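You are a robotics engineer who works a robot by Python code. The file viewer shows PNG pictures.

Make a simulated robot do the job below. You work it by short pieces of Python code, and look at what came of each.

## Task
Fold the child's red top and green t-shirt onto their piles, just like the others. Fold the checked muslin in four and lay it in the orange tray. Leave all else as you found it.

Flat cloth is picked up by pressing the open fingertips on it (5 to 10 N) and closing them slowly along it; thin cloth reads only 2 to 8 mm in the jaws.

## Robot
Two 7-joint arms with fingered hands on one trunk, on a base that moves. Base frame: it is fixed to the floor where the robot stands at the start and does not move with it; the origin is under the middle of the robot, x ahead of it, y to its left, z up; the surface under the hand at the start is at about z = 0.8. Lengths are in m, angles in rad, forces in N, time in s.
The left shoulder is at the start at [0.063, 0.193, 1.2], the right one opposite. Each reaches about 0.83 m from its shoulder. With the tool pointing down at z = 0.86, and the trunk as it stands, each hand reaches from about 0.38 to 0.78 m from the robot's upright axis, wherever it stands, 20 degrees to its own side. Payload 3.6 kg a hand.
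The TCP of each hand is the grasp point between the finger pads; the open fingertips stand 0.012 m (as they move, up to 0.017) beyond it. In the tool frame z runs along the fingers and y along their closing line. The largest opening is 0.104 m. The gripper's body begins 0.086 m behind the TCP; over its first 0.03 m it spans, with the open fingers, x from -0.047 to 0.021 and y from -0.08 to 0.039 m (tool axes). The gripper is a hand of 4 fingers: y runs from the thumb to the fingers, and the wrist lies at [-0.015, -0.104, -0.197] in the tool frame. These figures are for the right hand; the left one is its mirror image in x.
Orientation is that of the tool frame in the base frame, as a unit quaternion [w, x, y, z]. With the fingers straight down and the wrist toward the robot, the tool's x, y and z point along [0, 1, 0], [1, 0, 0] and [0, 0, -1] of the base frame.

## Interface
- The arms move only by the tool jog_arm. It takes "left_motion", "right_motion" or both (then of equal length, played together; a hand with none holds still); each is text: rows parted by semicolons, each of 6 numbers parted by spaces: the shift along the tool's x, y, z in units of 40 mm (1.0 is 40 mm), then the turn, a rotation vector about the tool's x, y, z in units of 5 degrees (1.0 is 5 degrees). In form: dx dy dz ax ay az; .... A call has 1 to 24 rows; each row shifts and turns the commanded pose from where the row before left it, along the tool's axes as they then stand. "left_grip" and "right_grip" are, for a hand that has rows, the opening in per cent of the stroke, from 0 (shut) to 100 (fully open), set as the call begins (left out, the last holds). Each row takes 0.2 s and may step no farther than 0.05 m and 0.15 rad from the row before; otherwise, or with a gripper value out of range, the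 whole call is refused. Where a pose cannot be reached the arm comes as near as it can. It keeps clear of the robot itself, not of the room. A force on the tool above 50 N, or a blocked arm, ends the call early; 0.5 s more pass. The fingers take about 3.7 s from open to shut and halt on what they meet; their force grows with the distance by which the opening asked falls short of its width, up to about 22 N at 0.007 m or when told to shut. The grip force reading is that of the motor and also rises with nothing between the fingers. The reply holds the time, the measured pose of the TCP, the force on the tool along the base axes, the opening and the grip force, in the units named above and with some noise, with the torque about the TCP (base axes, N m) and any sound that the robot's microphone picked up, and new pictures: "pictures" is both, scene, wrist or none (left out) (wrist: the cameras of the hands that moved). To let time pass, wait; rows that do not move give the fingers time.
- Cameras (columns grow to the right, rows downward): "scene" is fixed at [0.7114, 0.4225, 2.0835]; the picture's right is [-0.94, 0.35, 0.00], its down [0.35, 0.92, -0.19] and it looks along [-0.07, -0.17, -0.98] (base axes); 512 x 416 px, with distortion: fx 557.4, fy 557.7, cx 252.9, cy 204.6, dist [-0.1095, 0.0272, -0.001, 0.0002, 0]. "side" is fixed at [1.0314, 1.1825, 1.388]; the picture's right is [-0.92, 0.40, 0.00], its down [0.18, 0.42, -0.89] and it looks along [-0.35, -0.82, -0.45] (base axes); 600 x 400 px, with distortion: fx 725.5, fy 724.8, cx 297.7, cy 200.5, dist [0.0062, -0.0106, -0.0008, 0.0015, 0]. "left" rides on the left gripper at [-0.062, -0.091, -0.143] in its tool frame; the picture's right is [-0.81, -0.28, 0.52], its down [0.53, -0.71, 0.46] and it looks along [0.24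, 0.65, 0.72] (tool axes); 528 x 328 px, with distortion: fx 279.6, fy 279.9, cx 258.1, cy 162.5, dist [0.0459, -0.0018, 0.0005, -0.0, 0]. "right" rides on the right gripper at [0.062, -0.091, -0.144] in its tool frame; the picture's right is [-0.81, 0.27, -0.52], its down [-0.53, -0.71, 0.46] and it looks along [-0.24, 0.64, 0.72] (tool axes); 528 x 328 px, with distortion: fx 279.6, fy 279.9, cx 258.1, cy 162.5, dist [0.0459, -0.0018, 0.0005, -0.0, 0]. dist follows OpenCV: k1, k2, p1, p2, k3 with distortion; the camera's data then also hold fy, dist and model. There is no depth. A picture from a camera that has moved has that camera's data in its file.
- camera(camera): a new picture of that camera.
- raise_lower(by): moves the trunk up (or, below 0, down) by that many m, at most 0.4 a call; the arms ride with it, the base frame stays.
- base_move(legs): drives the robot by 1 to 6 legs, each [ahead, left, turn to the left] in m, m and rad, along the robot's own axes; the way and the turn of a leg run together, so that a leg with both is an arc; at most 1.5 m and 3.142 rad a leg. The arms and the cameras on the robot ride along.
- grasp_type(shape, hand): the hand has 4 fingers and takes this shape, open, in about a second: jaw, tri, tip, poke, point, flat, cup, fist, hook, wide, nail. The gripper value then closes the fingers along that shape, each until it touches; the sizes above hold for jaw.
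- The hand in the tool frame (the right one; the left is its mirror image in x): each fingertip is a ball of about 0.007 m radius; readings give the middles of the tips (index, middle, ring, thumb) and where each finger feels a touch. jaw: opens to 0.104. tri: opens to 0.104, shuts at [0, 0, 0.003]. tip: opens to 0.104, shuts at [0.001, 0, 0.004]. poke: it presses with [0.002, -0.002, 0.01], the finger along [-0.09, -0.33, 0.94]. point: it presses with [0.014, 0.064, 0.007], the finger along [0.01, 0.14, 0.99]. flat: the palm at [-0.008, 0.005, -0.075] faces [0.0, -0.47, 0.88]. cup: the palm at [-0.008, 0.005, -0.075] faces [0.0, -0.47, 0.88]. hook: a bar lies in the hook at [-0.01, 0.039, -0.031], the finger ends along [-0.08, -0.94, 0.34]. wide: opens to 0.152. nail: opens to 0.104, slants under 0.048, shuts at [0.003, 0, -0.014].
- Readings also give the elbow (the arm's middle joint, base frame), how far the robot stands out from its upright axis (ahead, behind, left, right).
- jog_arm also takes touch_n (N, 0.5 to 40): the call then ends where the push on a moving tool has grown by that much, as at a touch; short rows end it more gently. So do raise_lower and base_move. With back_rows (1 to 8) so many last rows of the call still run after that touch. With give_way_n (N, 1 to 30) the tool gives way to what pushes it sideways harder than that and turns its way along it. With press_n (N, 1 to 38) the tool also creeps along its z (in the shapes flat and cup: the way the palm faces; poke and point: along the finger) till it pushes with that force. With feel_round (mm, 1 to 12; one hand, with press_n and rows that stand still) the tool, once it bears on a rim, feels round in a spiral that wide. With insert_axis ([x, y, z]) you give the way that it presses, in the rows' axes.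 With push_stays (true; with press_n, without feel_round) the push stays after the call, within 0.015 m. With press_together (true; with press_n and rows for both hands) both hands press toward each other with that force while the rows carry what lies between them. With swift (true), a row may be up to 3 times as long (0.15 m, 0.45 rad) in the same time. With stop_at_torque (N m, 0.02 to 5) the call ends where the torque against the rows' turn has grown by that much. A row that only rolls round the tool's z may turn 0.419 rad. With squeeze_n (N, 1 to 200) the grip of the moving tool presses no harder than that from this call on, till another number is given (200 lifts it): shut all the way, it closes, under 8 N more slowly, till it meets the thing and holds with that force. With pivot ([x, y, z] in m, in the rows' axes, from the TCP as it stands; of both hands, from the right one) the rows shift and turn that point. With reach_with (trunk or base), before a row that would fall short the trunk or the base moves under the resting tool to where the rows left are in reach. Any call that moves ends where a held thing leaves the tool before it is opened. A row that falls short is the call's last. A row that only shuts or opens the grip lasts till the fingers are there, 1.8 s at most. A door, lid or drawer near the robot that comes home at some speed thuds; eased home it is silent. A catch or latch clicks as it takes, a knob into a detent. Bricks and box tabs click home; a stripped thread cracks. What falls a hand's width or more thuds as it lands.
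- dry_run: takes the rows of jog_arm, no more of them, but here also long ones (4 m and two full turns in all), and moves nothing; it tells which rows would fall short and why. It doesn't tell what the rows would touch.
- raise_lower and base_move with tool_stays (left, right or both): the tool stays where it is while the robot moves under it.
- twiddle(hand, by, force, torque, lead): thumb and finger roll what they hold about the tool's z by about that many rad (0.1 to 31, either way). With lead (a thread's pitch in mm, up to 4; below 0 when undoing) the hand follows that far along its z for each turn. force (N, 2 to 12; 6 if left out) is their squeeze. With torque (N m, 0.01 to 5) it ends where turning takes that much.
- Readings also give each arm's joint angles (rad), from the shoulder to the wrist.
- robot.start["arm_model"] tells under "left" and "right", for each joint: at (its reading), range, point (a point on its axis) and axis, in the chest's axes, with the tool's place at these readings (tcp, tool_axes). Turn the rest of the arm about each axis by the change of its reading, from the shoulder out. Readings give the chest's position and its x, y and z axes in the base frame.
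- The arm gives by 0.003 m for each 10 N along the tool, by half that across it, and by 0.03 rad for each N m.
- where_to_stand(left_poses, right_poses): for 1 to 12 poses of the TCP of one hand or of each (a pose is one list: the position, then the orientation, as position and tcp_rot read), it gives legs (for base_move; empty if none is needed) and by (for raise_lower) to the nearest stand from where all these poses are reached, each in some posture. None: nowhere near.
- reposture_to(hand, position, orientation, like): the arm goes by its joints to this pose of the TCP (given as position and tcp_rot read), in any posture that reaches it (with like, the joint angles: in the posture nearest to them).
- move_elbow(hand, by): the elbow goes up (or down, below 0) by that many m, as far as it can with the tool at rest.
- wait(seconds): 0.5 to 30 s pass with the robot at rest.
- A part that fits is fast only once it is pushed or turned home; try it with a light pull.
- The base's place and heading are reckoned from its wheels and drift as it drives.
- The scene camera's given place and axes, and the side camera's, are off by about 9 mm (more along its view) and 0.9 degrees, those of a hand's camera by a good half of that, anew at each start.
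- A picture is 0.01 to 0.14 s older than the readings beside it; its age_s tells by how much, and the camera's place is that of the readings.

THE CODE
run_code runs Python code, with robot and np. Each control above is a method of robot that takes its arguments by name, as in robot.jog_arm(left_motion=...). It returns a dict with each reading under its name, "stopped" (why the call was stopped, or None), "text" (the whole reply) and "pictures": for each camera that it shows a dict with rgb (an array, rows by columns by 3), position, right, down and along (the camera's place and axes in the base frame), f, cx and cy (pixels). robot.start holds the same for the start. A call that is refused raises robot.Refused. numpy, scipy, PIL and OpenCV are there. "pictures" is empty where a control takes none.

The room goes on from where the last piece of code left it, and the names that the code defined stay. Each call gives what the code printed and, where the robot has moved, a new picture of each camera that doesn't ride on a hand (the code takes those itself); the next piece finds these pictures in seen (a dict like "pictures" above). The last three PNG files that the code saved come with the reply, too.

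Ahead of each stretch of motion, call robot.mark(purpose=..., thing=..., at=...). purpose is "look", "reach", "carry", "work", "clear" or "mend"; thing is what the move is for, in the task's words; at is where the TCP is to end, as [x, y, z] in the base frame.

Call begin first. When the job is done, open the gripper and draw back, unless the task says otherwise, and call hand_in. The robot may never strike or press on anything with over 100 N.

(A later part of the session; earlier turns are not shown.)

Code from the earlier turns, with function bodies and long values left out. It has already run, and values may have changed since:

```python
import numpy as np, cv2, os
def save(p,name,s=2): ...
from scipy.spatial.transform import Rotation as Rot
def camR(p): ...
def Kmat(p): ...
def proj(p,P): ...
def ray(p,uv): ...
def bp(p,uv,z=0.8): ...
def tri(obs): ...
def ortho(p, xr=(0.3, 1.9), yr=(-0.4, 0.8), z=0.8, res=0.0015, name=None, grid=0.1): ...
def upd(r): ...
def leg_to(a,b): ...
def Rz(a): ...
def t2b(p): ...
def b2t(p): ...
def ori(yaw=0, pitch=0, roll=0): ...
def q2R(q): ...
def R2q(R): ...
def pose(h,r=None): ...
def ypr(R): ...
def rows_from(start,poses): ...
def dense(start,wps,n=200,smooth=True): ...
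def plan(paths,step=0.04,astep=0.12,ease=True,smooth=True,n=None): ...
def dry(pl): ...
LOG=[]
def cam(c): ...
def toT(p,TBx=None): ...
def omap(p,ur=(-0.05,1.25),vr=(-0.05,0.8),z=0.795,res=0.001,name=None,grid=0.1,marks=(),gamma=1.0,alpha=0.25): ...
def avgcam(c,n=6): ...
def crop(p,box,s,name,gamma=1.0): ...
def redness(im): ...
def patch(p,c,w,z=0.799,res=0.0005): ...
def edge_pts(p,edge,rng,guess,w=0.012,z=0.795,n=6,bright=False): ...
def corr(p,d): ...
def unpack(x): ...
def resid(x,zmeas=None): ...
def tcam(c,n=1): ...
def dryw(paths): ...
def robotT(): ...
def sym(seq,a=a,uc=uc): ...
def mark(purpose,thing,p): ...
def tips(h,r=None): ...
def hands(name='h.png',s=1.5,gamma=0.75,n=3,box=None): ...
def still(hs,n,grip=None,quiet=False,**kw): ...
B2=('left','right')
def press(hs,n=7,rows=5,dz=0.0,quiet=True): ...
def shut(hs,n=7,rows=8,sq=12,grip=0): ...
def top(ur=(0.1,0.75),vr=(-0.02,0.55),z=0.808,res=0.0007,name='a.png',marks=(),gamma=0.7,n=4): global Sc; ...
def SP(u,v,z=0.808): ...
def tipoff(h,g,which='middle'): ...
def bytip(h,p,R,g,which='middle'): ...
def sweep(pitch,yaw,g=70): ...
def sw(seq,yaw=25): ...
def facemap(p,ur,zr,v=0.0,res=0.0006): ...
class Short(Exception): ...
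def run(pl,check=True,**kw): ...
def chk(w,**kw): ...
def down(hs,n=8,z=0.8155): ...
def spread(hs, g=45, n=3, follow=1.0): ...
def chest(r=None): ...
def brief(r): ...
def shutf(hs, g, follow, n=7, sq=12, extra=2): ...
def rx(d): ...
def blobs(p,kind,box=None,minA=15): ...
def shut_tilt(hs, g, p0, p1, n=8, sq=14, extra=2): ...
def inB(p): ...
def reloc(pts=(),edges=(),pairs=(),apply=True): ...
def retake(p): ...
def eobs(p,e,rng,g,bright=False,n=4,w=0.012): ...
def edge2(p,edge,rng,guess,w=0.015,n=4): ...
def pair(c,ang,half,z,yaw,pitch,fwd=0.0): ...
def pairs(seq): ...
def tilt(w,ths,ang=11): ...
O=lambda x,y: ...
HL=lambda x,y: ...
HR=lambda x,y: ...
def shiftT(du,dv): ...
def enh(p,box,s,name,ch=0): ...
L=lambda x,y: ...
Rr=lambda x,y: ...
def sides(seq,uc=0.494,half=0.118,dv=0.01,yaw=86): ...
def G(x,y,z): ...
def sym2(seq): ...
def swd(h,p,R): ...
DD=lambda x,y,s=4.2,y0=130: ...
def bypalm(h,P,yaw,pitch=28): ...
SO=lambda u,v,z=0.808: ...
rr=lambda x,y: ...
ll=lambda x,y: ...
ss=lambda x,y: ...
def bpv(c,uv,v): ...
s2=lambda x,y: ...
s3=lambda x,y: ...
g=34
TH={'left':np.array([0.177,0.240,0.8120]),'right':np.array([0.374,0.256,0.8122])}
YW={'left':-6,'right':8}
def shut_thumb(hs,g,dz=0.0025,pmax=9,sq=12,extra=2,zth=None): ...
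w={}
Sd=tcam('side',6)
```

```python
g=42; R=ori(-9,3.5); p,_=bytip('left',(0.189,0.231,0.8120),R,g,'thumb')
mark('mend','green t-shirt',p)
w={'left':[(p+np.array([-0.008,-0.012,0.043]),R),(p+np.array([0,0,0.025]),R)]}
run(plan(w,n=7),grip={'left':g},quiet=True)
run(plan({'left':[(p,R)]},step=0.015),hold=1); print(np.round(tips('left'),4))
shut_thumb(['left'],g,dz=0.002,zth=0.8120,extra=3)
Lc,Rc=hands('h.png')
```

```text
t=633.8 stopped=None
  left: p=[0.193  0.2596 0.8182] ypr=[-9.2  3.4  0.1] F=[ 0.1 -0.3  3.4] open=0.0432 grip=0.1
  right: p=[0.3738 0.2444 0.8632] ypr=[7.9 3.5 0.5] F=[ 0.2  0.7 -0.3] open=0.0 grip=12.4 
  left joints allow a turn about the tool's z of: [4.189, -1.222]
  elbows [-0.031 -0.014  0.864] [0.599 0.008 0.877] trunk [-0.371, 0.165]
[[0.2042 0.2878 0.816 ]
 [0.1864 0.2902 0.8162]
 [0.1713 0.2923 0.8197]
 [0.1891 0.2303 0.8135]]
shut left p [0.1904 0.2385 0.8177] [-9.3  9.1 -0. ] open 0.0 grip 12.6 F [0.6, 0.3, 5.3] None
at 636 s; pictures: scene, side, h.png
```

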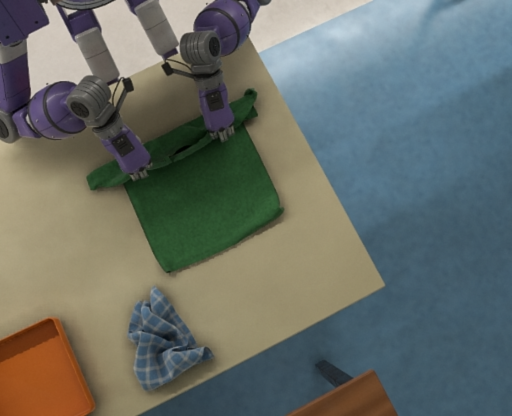

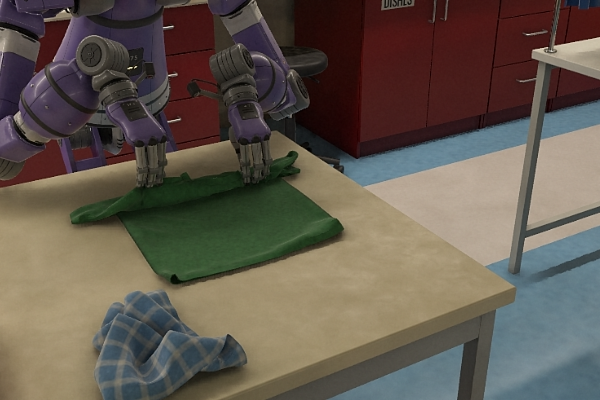

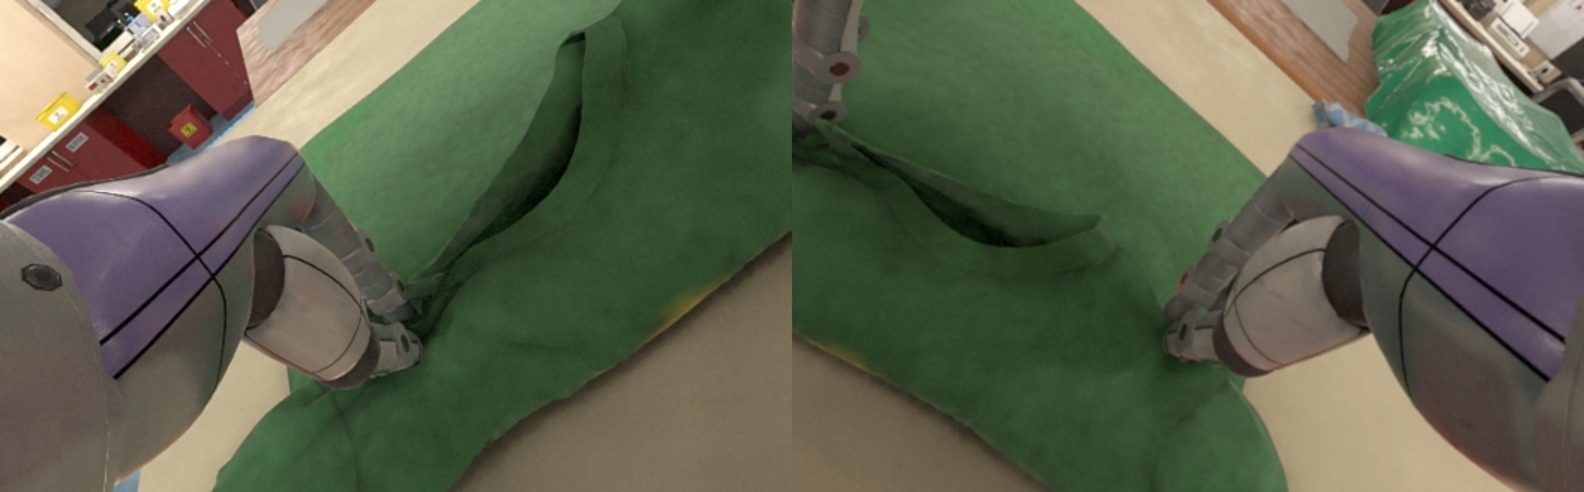

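```python
pl_,Rl=pose('left'); pr_,Rr=pose('right')
w={'left':[((0.189,0.229,0.848),rx(-4)*Rl),((0.187,0.195,0.868),rx(-18)*Rl),((0.186,0.155,0.862),rx(-32)*Rl),((0.185,0.118,0.838),rx(-42)*Rl)],
   'right':[((0.374,0.232,0.874),rx(-4)*Rr),((0.374,0.192,0.888),rx(-15)*Rr),((0.374,0.142,0.874),rx(-28)*Rr),((0.374,0.10,0.84),rx(-37)*Rr)]}
print(chk(w),[[swd(h,*x) for x in w[h]] for h in w])
mark('work','green t-shirt',w['right'][-1][0])
run(plan(w,step=0.022))
Lc,Rc=hands('h.png'); top(ur=(-0.02,0.6),vr=(-0.02,0.55),z=0.81,res=0.00058,name='a.png')
Sd=tcam('side',6); enh(Sd,(50,110,370,300),4.5,'s.png')
```

```text
every row is in reach [[0.261, 0.261, 0.272, 0.279], [0.255, 0.249, 0.249, 0.251]]
t=639.8 stopped=None
  left: p=[0.1852 0.1173 0.8354] ypr=[-10.6 -32.3  -7.2] F=[0.2 0.4 0.6] open=0.0 grip=11.9
  right: p=[0.3747 0.0998 0.8401] ypr=[  9.6 -33.1   6.2] F=[ 0.3  0.9 -0.1] open=0.0 grip=12.3 
  left joints allow a turn about the tool's z of: [4.014, -2.269] | right joints allow a turn about the tool's z of: [2.269, -4.189]
  elbows [-0.099  0.045  0.94 ] [0.674 0.056 0.969] trunk [-0.371, 0.165]
at 640 s; pictures: scene, side, h.png, a.png, s.png
```

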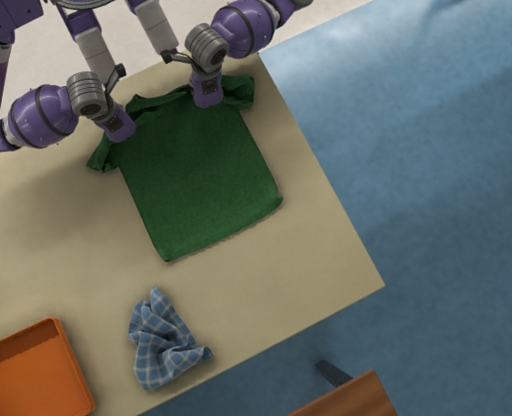

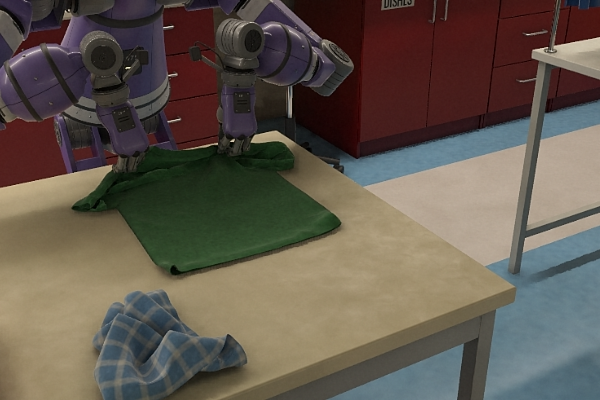

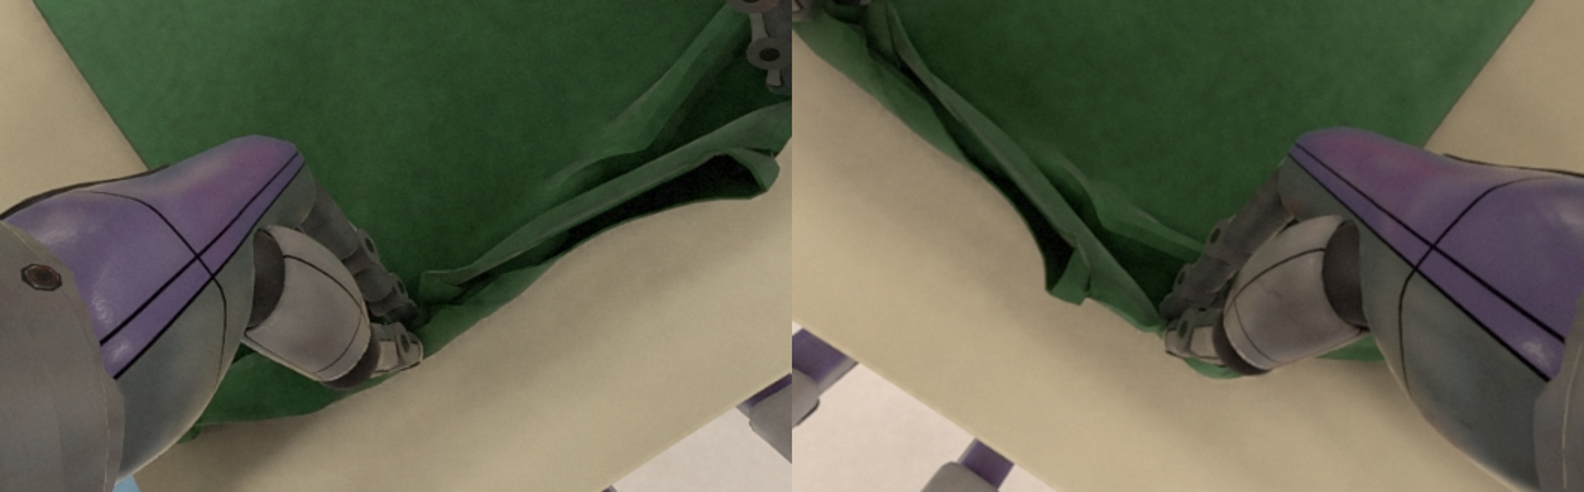

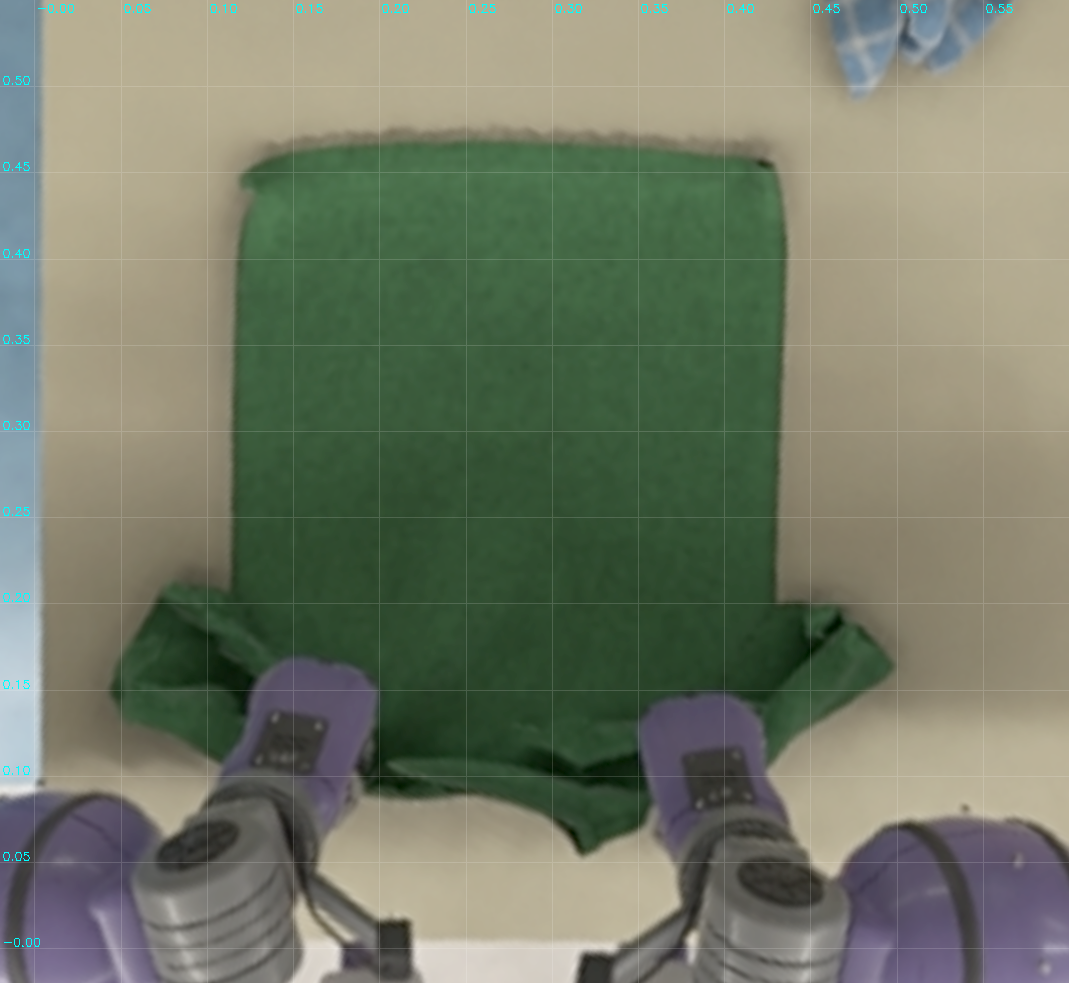

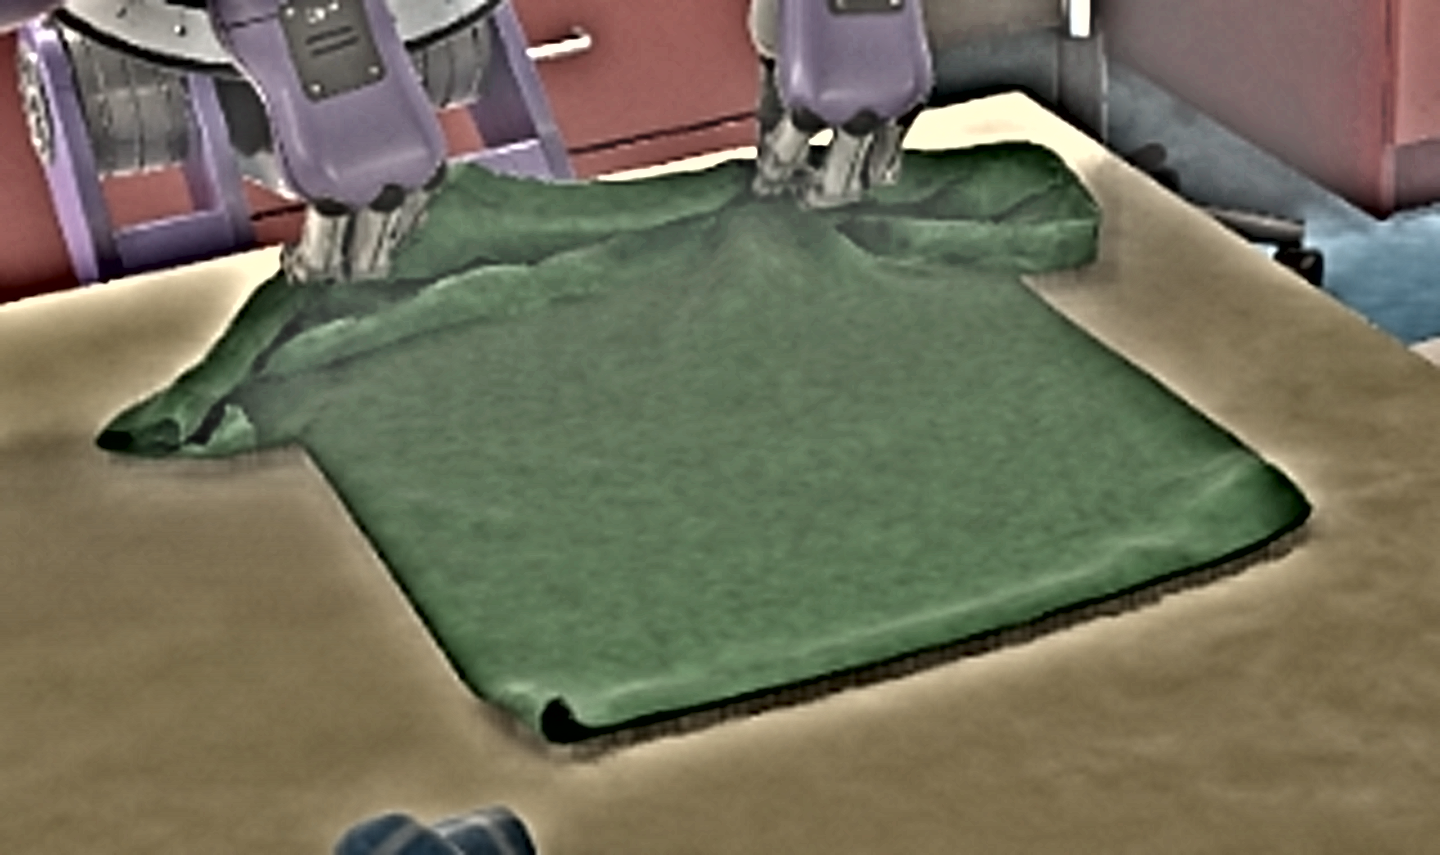

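```python
mark('clear','green t-shirt',(0.44,0.11,0.90))
w={}
for h,dv in (('left',-0.026),('right',-0.016)):
    p,R=pose(h); w[h]=[(p+np.array([0,dv,0.008]),rx(-2)*R)]
print(chk(w),[swd(h,*w[h][-1]) for h in w])
run(plan(w,n=6,ease=False),grip={'left':36,'right':36},quiet=True)
w={}
for h,s in (('left',-1),('right',1)):
    p,R=pose(h); w[h]=[(p+np.array([s*0.008,0.0,0.035]),R),((0.272+s*0.17,0.135,0.905),rx(-26)*ori(s*35,5))]
print(chk(w),[[swd(h,*x) for x in w[h]] for h in w])
run(plan(w,step=0.03))
Lc,Rc=hands('h.png'); top(ur=(-0.02,0.6),vr=(-0.02,0.55),z=0.81,res=0.00058,name='a.png')
Sd=tcam('side',6); enh(Sd,(50,110,370,300),4.5,'s.png')
```

```text
every row is in reach [0.26, 0.241]
left hand would fall short: row 3 (row 3: joint 4 at its end (1 is at the shoulder); short by 0.008 m and 0.052 rad; another posture of the arm reaches the last pose; wit | right hand would fall short: row 1, 2, 3, 4 (row 1: joint 4 at its end (1 is at the shoulder); short by 0.017 m and 0.0 rad; another posture of the arm reaches the last p [[0.249, 0.262], [0.233, 0.25]]
Traceback (most recent call last):
  File "code197", line 11, in <module>
    run(plan(w,step=0.03))
    ~~~^^^^^^^^^^^^^^^^^^^
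  File "code32", line 7, in run
    if 'fall short' in t: raise Short('\n'.join(l for l in t.split('\n') if 'fingertips at' not in l))
                          ^^^^^^^^^^^^^^^^^^^^^^^^^^^^^^^^^^^^^^^^^^^^^^^^^^^^^^^^^^^^^^^^^^^^^^^^^^^^
Short: left hand would fall short: row 3, 4 (row 3: joint 4 at its end (1 is at the shoulder); short by 0.007 m and 0.052 rad; another posture of the arm reaches the last pose; with reach_with the robot looks for a place from which the rows are in reach)
right hand would fall short: row 1, 2, 3, 4 (row 1: joint 4 at its end (1 is at the shoulder); short by 0.014 m and 0.0 rad; another posture of the arm reaches the last pose; with reach_with the robot looks for a place from which the rows are in reach)
at 642 s; pictures: scene, side
```

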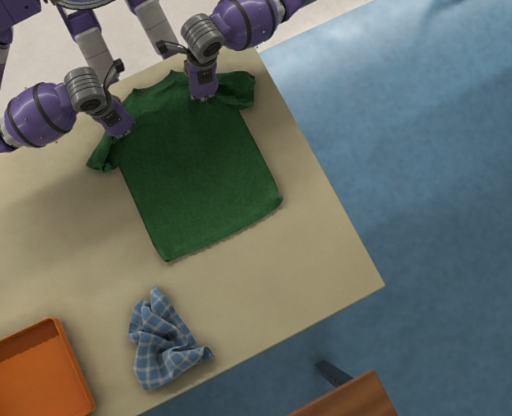

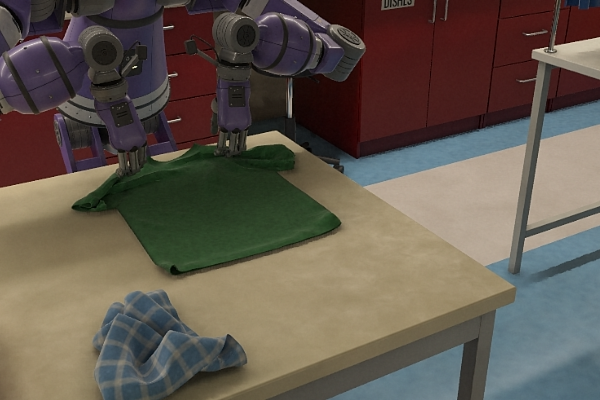

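```python
w={}
for h,s in (('left',-1),('right',1)):
    p,R=pose(h); w[h]=[(p+np.array([s*0.003,0.012,0.035]),R),((0.272+s*0.14,0.19,0.915),rx(-24)*ori(s*25,5))]
print(chk(w),[[swd(h,*x) for x in w[h]] for h in w])
run(plan(w,step=0.03))
Lc,Rc=hands('h.png'); top(ur=(-0.02,0.6),vr=(-0.02,0.55),z=0.81,res=0.00058,name='a.png')
Sd=tcam('side',6); enh(Sd,(50,110,370,300),4.5,'s.png')
```

```text
every row is in reach [[0.262, 0.29], [0.246, 0.278]]
t=644.5 stopped=None
  left: p=[0.1326 0.1899 0.915 ] ypr=[-26.3 -16.8 -10.2] F=[0.  0.  0.3] open=0.0367 grip=0.0
  right: p=[0.4128 0.189  0.9147] ypr=[ 25.9 -16.8  10.3] F=[0.3 0.8 0.1] open=0.0343 grip=0.2 
  left joints allow a turn about the tool's z of: [3.665, -2.618] | right joints allow a turn about the tool's z of: [2.618, -3.665]
  elbows [-0.174  0.038  1.044] [0.726 0.046 1.049] trunk [-0.371, 0.165]
at 645 s; pictures: scene, side, h.png, a.png, s.png
```

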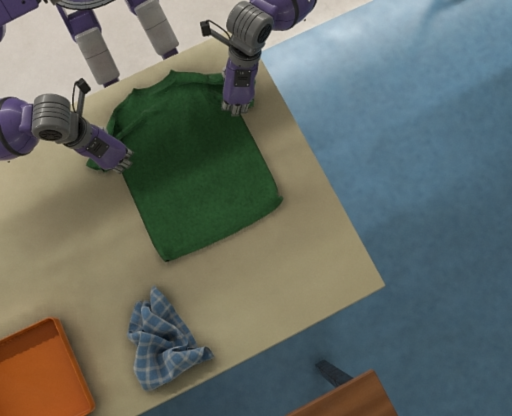

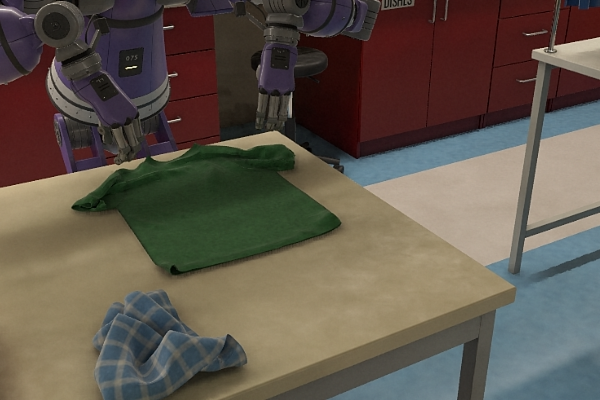

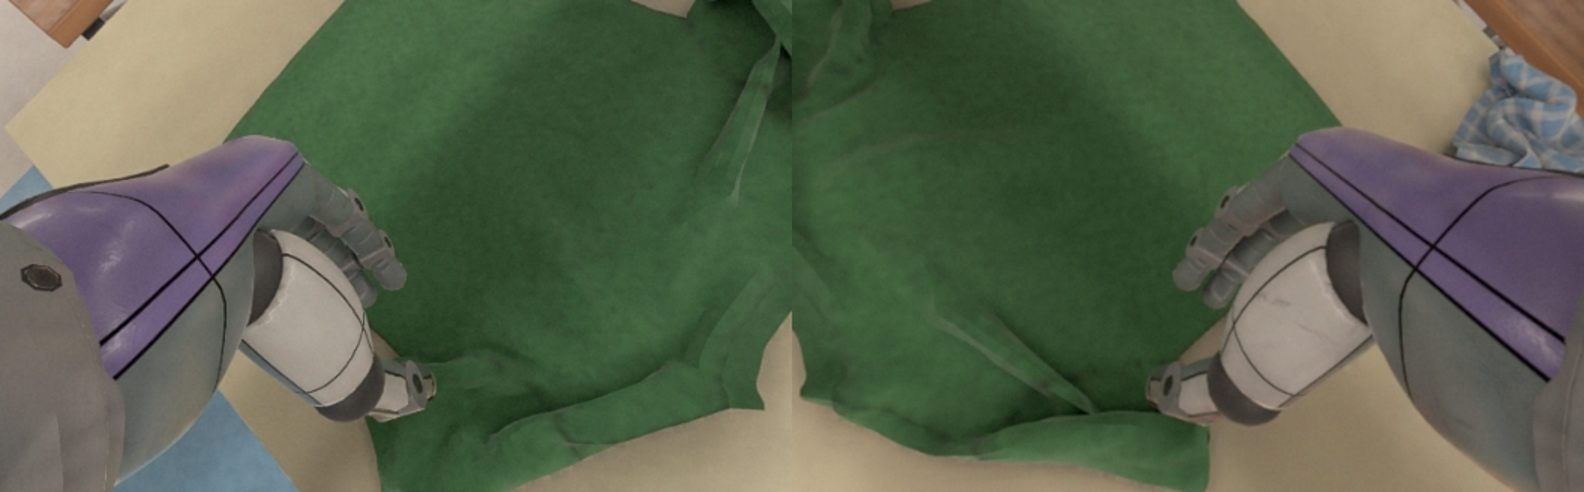

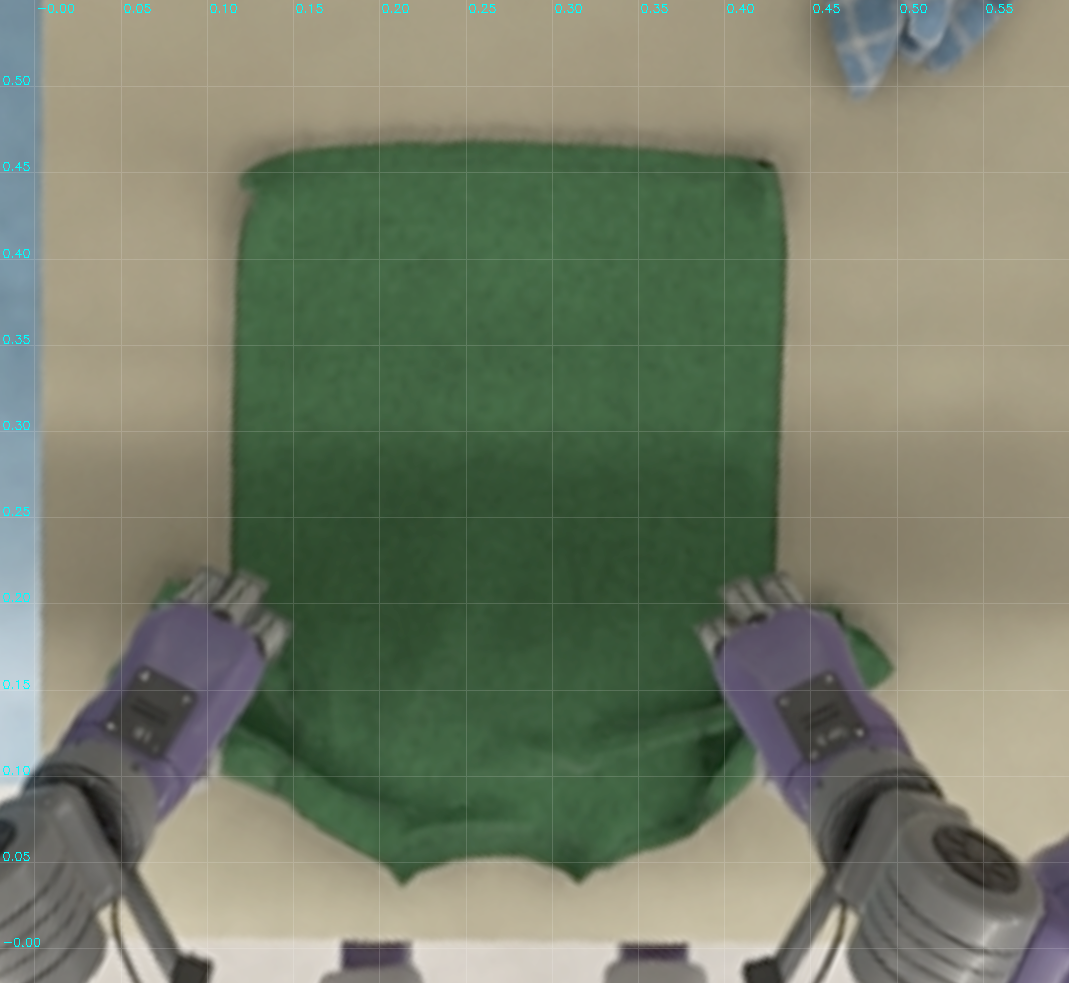

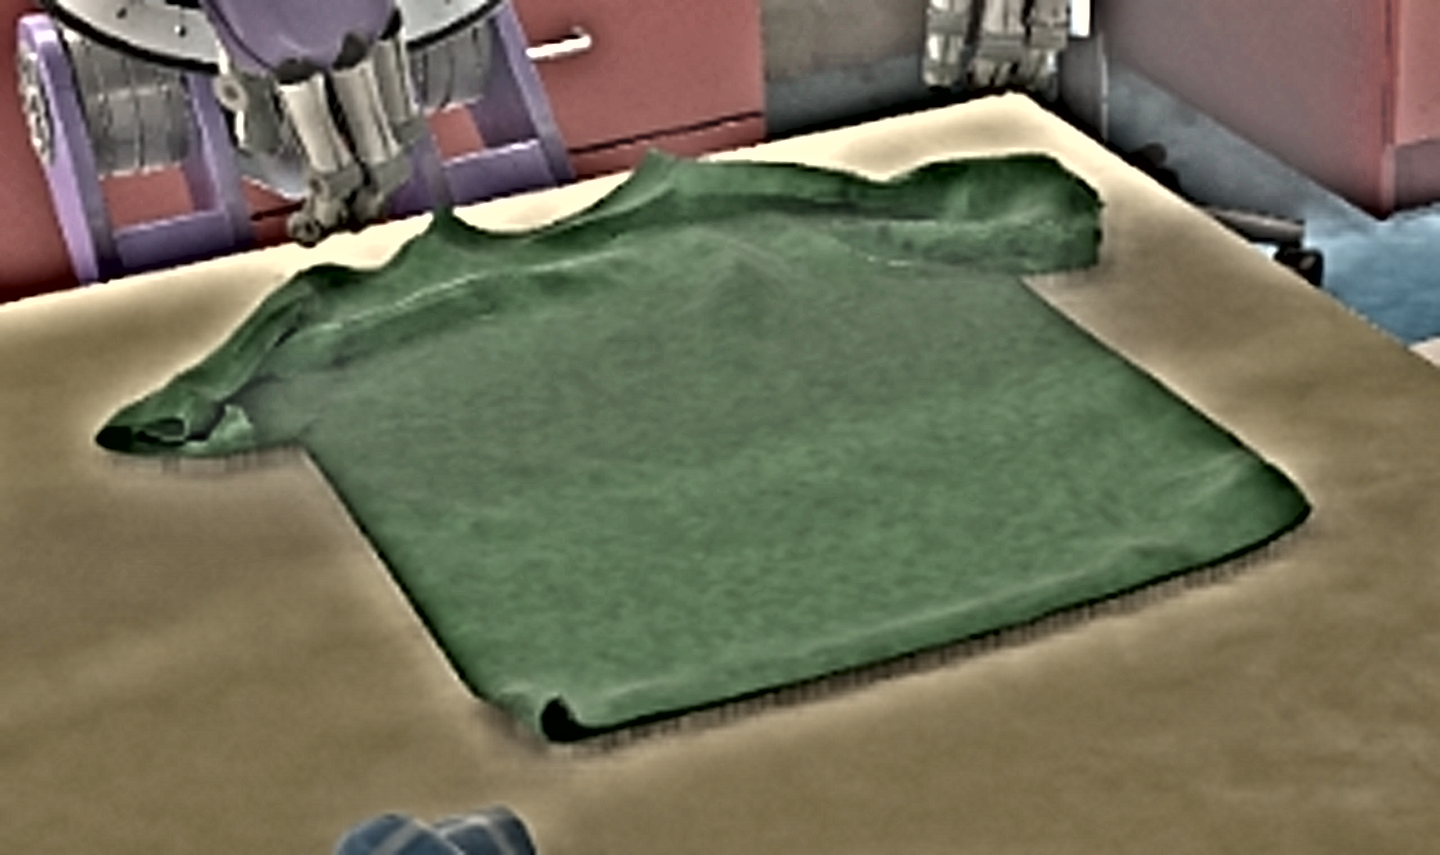

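```python
w={'left':[((0.26,0.32,0.915),rx(-8)*ori(-40,4)),((0.405,0.425,0.875),ori(-52,0))],
   'right':[((0.46,0.18,0.905),rx(-18)*ori(38,5)),((0.492,0.175,0.885),rx(-10)*ori(48,6))]}
print(chk(w),[[swd(h,*x) for x in w[h]] for h in w])
mark('reach','green t-shirt',(0.42,0.44,0.815))
run(plan(w,step=0.035),grip={'left':38,'right':34})
Lc,Rc=hands('h.png',n=6); top(ur=(0,0.58),vr=(0,0.5),z=0.812,res=0.00055,name='a.png')
Sd=tcam('side',8); enh(Sd,(55,150,155,230),12,'s.png')
```

```text
every row is in reach [[0.396, 0.547], [0.275, 0.28]]
t=647.5 stopped=None
  left: p=[0.4046 0.4256 0.875 ] ypr=[-51.7  -0.1  -0.3] F=[ 0.1 -0.1 -0.1] open=0.0381 grip=0.1
  right: p=[0.4922 0.175  0.8843] ypr=[47.4 -0.4  7.6] F=[ 0.1  1.1 -0.2] open=0.0335 grip=0.2 
  left joints allow a turn about the tool's z of: [0.524, -1.396] | right joints allow a turn about the tool's z of: [0.349, -3.491]
  elbows [0.102 0.179 1.037] [ 0.778 -0.079  1.145] trunk [-0.371, 0.165]
at 648 s; pictures: scene, side, h.png, a.png, s.png
```

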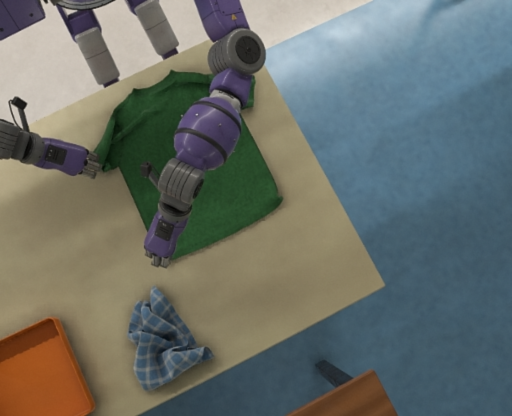

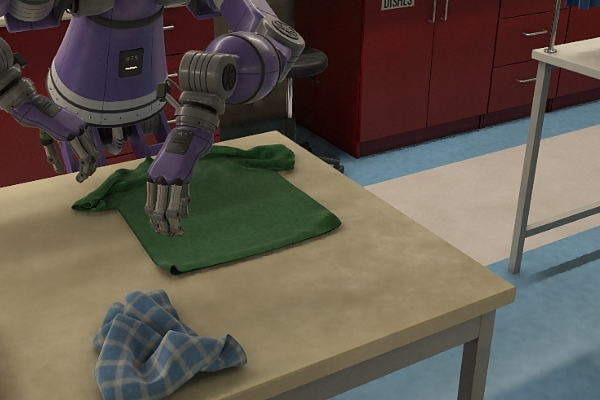

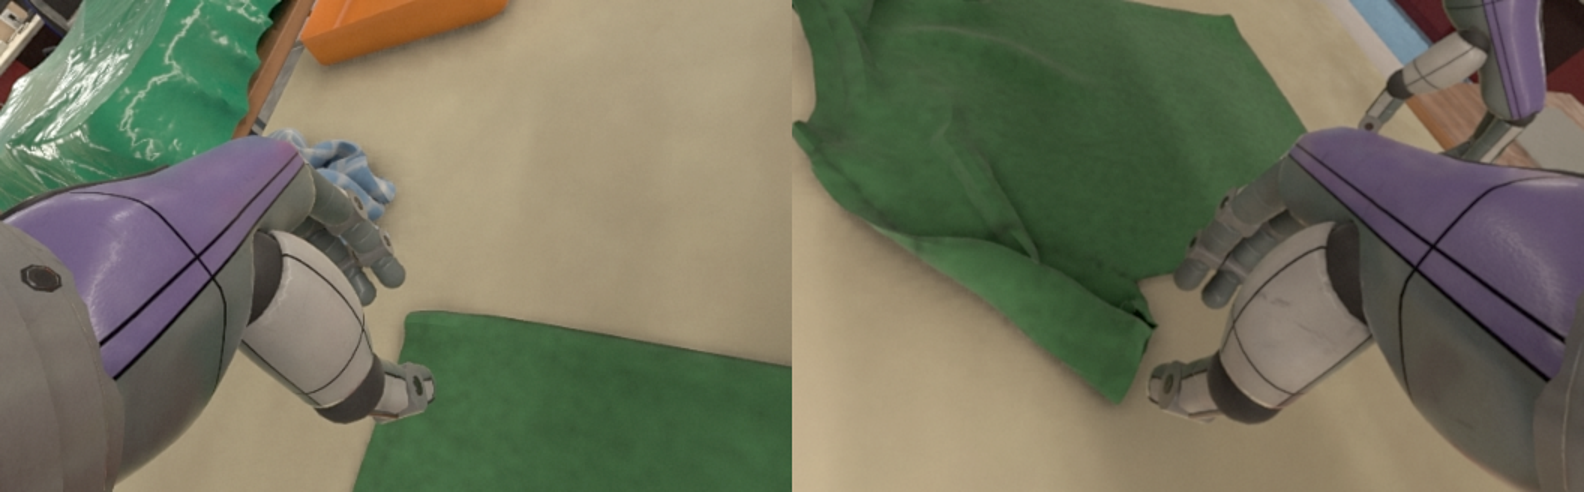

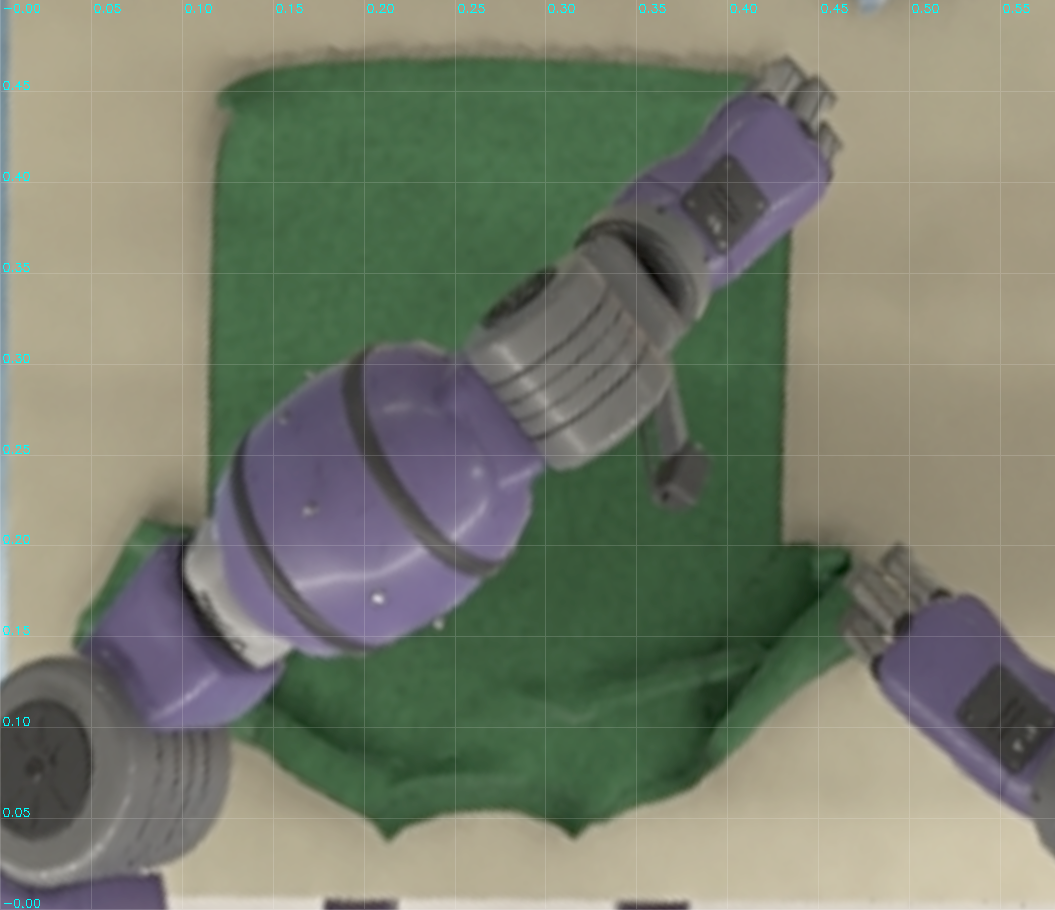

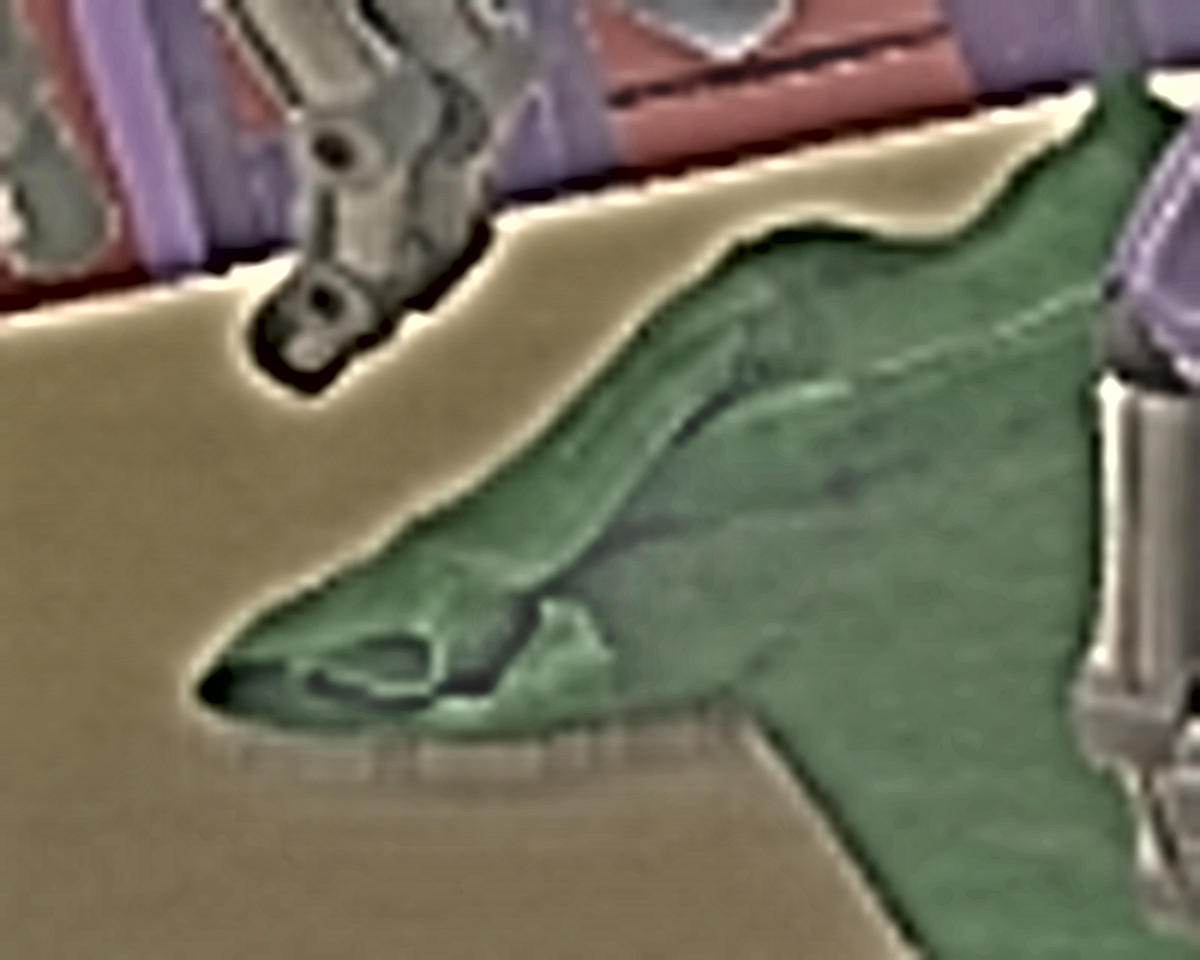

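```python
s4=lambda x,y:(Sd,np.array([x/12+55,y/12+150]))
for nm,o in dict(topc=[HR(1147,333),s4(425,645)],foldc=[HR(1118,403),s4(200,690)],botc=[HR(1140,292),s4(545,605)],und=[HR(1140,279),s4(740,695)],mid=[HR(1035,263),s4(680,440)]).items():
    X,e=tri(o); print(nm,np.round(X,4),np.round(e,4))
print('hem corner',np.round(bp(*HL(408,316),0.816),4),'side',np.round(bp(*HL(500,317),0.808),4),np.round(bp(*HL(790,366),0.805),4),'hem',np.round(bp(*HL(357,480),0.806),4))
print('R side',np.round(bp(*HR(1165,277),0.805),4))
enh(Rc,(60,130,260,290),6,'r.png')
```

```text
topc [0.4735 0.1889 0.8165] [0.0013 0.0013]
foldc [0.5021 0.1636 0.8052] [0.0019 0.0019]
botc [0.453  0.1915 0.8207] [0.0019 0.0019]
und [0.4337 0.2047 0.8041] [0.0023 0.0023]
mid [0.4187 0.1393 0.8167] [0.0003 0.0003]
hem corner [0.4251 0.4578 0.816 ] side [0.4347 0.4053 0.808 ] [0.4327 0.2926 0.805 ] hem [0.3335 0.4669 0.806 ]
R side [0.4389 0.2219 0.805 ]
at 648 s; pictures: r.png
```

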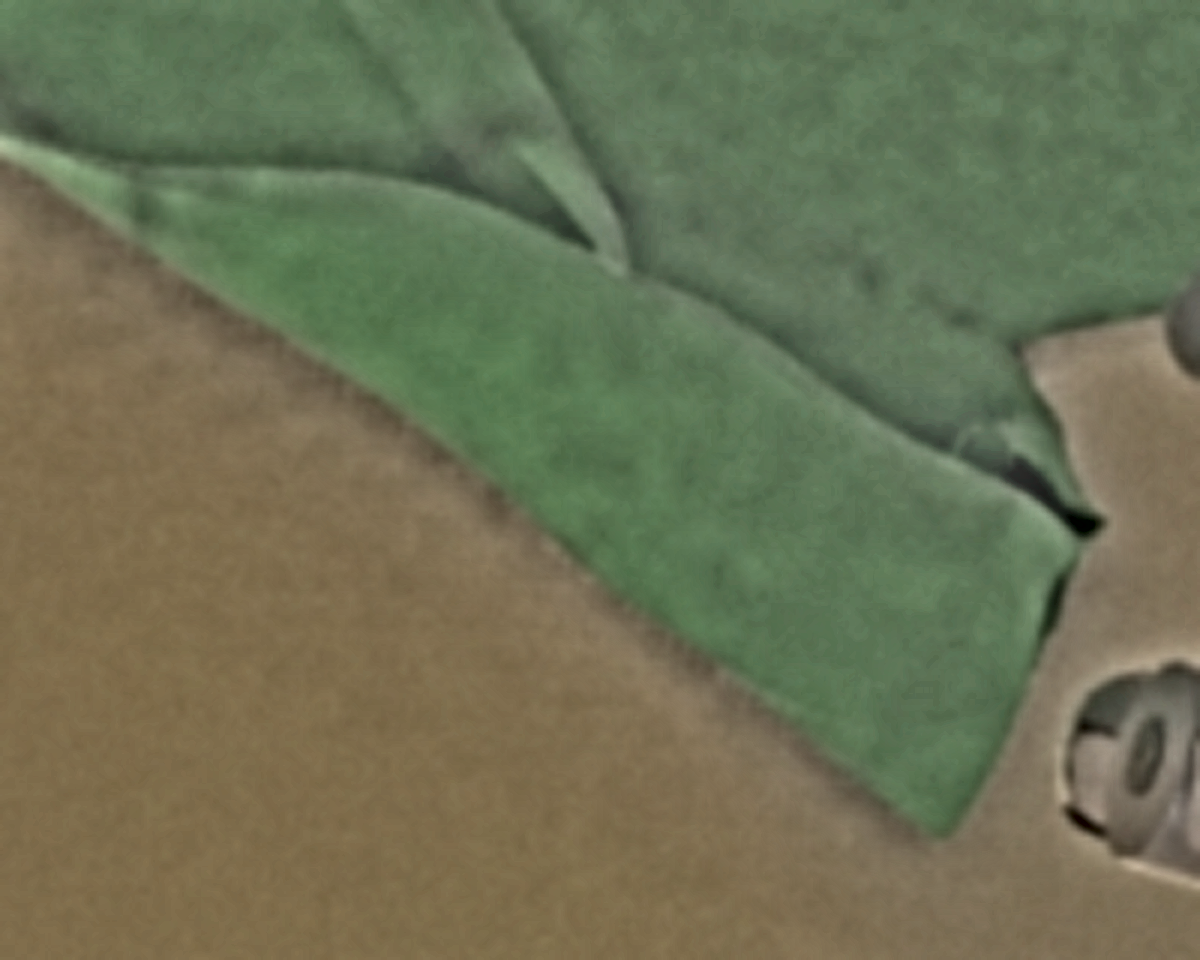

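```python
RL=ori(-52,0); pL,_=bytip('left',(0.402,0.432,0.812),RL,38,'thumb')
RR=ori(43,4); pR,_=bytip('right',(0.466,0.144,0.8122),RR,34,'thumb')
w={'left':[((pL[0]-0.004,pL[1]-0.004,0.848),RL),((pL[0],pL[1],0.8185),RL)],'right':[(pR+np.array([0.004,0,0.032]),RR),(pR,RR)]}
print(chk(w),[[swd(h,*x) for x in w[h]] for h in w])
run(plan(w,step=0.02),hold=1)
down(['left'],6,z=0.8145)
for h in B2: print(np.round(tips(h),4))
Lc,Rc=hands('h.png')
```

```text
right hand would fall short: row 2 (row 2: joint 4 at its end (1 is at the shoulder); short by 0.006 m and 0.017 rad; another posture of the arm reaches the last pose; wi [[0.574, 0.585], [0.23, 0.244]]
Traceback (most recent call last):
  File "code201", line 5, in <module>
    run(plan(w,step=0.02),hold=1)
    ~~~^^^^^^^^^^^^^^^^^^^^^^^^^^
  File "code32", line 7, in run
    if 'fall short' in t: raise Short('\n'.join(l for l in t.split('\n') if 'fingertips at' not in l))
                          ^^^^^^^^^^^^^^^^^^^^^^^^^^^^^^^^^^^^^^^^^^^^^^^^^^^^^^^^^^^^^^^^^^^^^^^^^^^^
Short: right hand would fall short: row 3, 4 (row 3: joint 4 at its end (1 is at the shoulder); short by 0.006 m and 0.017 rad; another posture of the arm reaches the last pose; with reach_with the robot looks for a place from which the rows are in reach)
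at 648 s; pictures: scene, side
```

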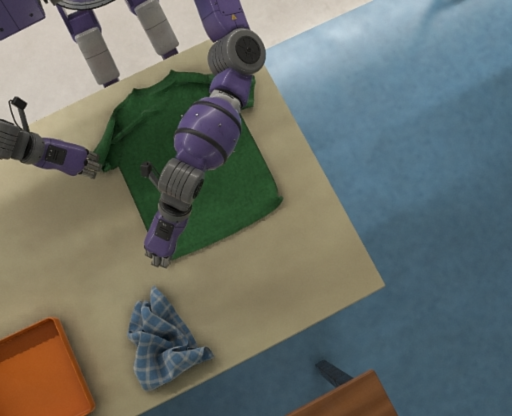

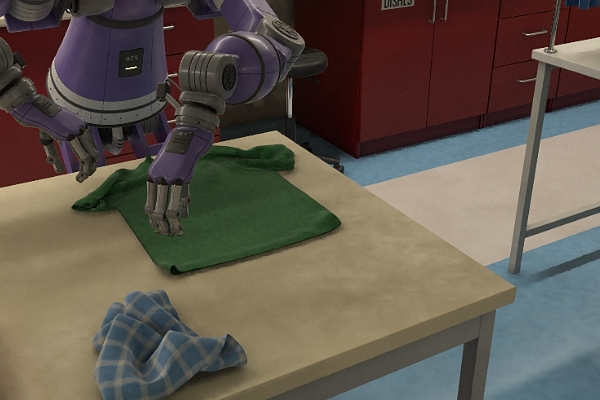

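```python
mark('reach','green t-shirt',pR)
r=upd(robot.base_move(legs=[[-0.035,-0.06,0]],tool_stays='both')); brief(r); print(robotT())
Lc,Rc=hands('h.png')
print('hem corner check',np.round(proj(Lc,[0.4251,0.4578,0.816])*1.5),np.round(proj(Rc,[[0.4735,0.1889,0.8165],[0.5021,0.1636,0.8052]])*1.5+[792,0]))
w={'left':[((pL[0]-0.004,pL[1]-0.004,0.848),RL),((pL[0],pL[1],0.8185),RL)],'right':[(pR+np.array([0.004,0,0.032]),RR),(pR,RR)]}
print(chk(w),[[swd(h,*x) for x in w[h]] for h in w])
```

```text
t=649.8 stopped=None
  left: p=[0.4022 0.4269 0.8746] ypr=[-51.5  -0.   -0.3] F=[ 0.  -0.3  0. ] open=0.0381 grip=0.0
  right: p=[0.4907 0.1762 0.8849] ypr=[47.7 -0.4  7.6] F=[ 0.3  0.8 -0.4] open=0.0335 grip=0.0
  elbows [0.135 0.147 1.04 ] [ 0.818 -0.045  1.066] trunk [-0.37, 0.166]
(array([ 0.3404, -0.2182]), np.float64(2.003828349841811))
hem corner check [[411. 312.]] [[1146.  334.]
 [1116.  403.]]
every row is in reach [[0.582, 0.592], [0.246, 0.26]]
at 650 s; pictures: scene, side, h.png
```

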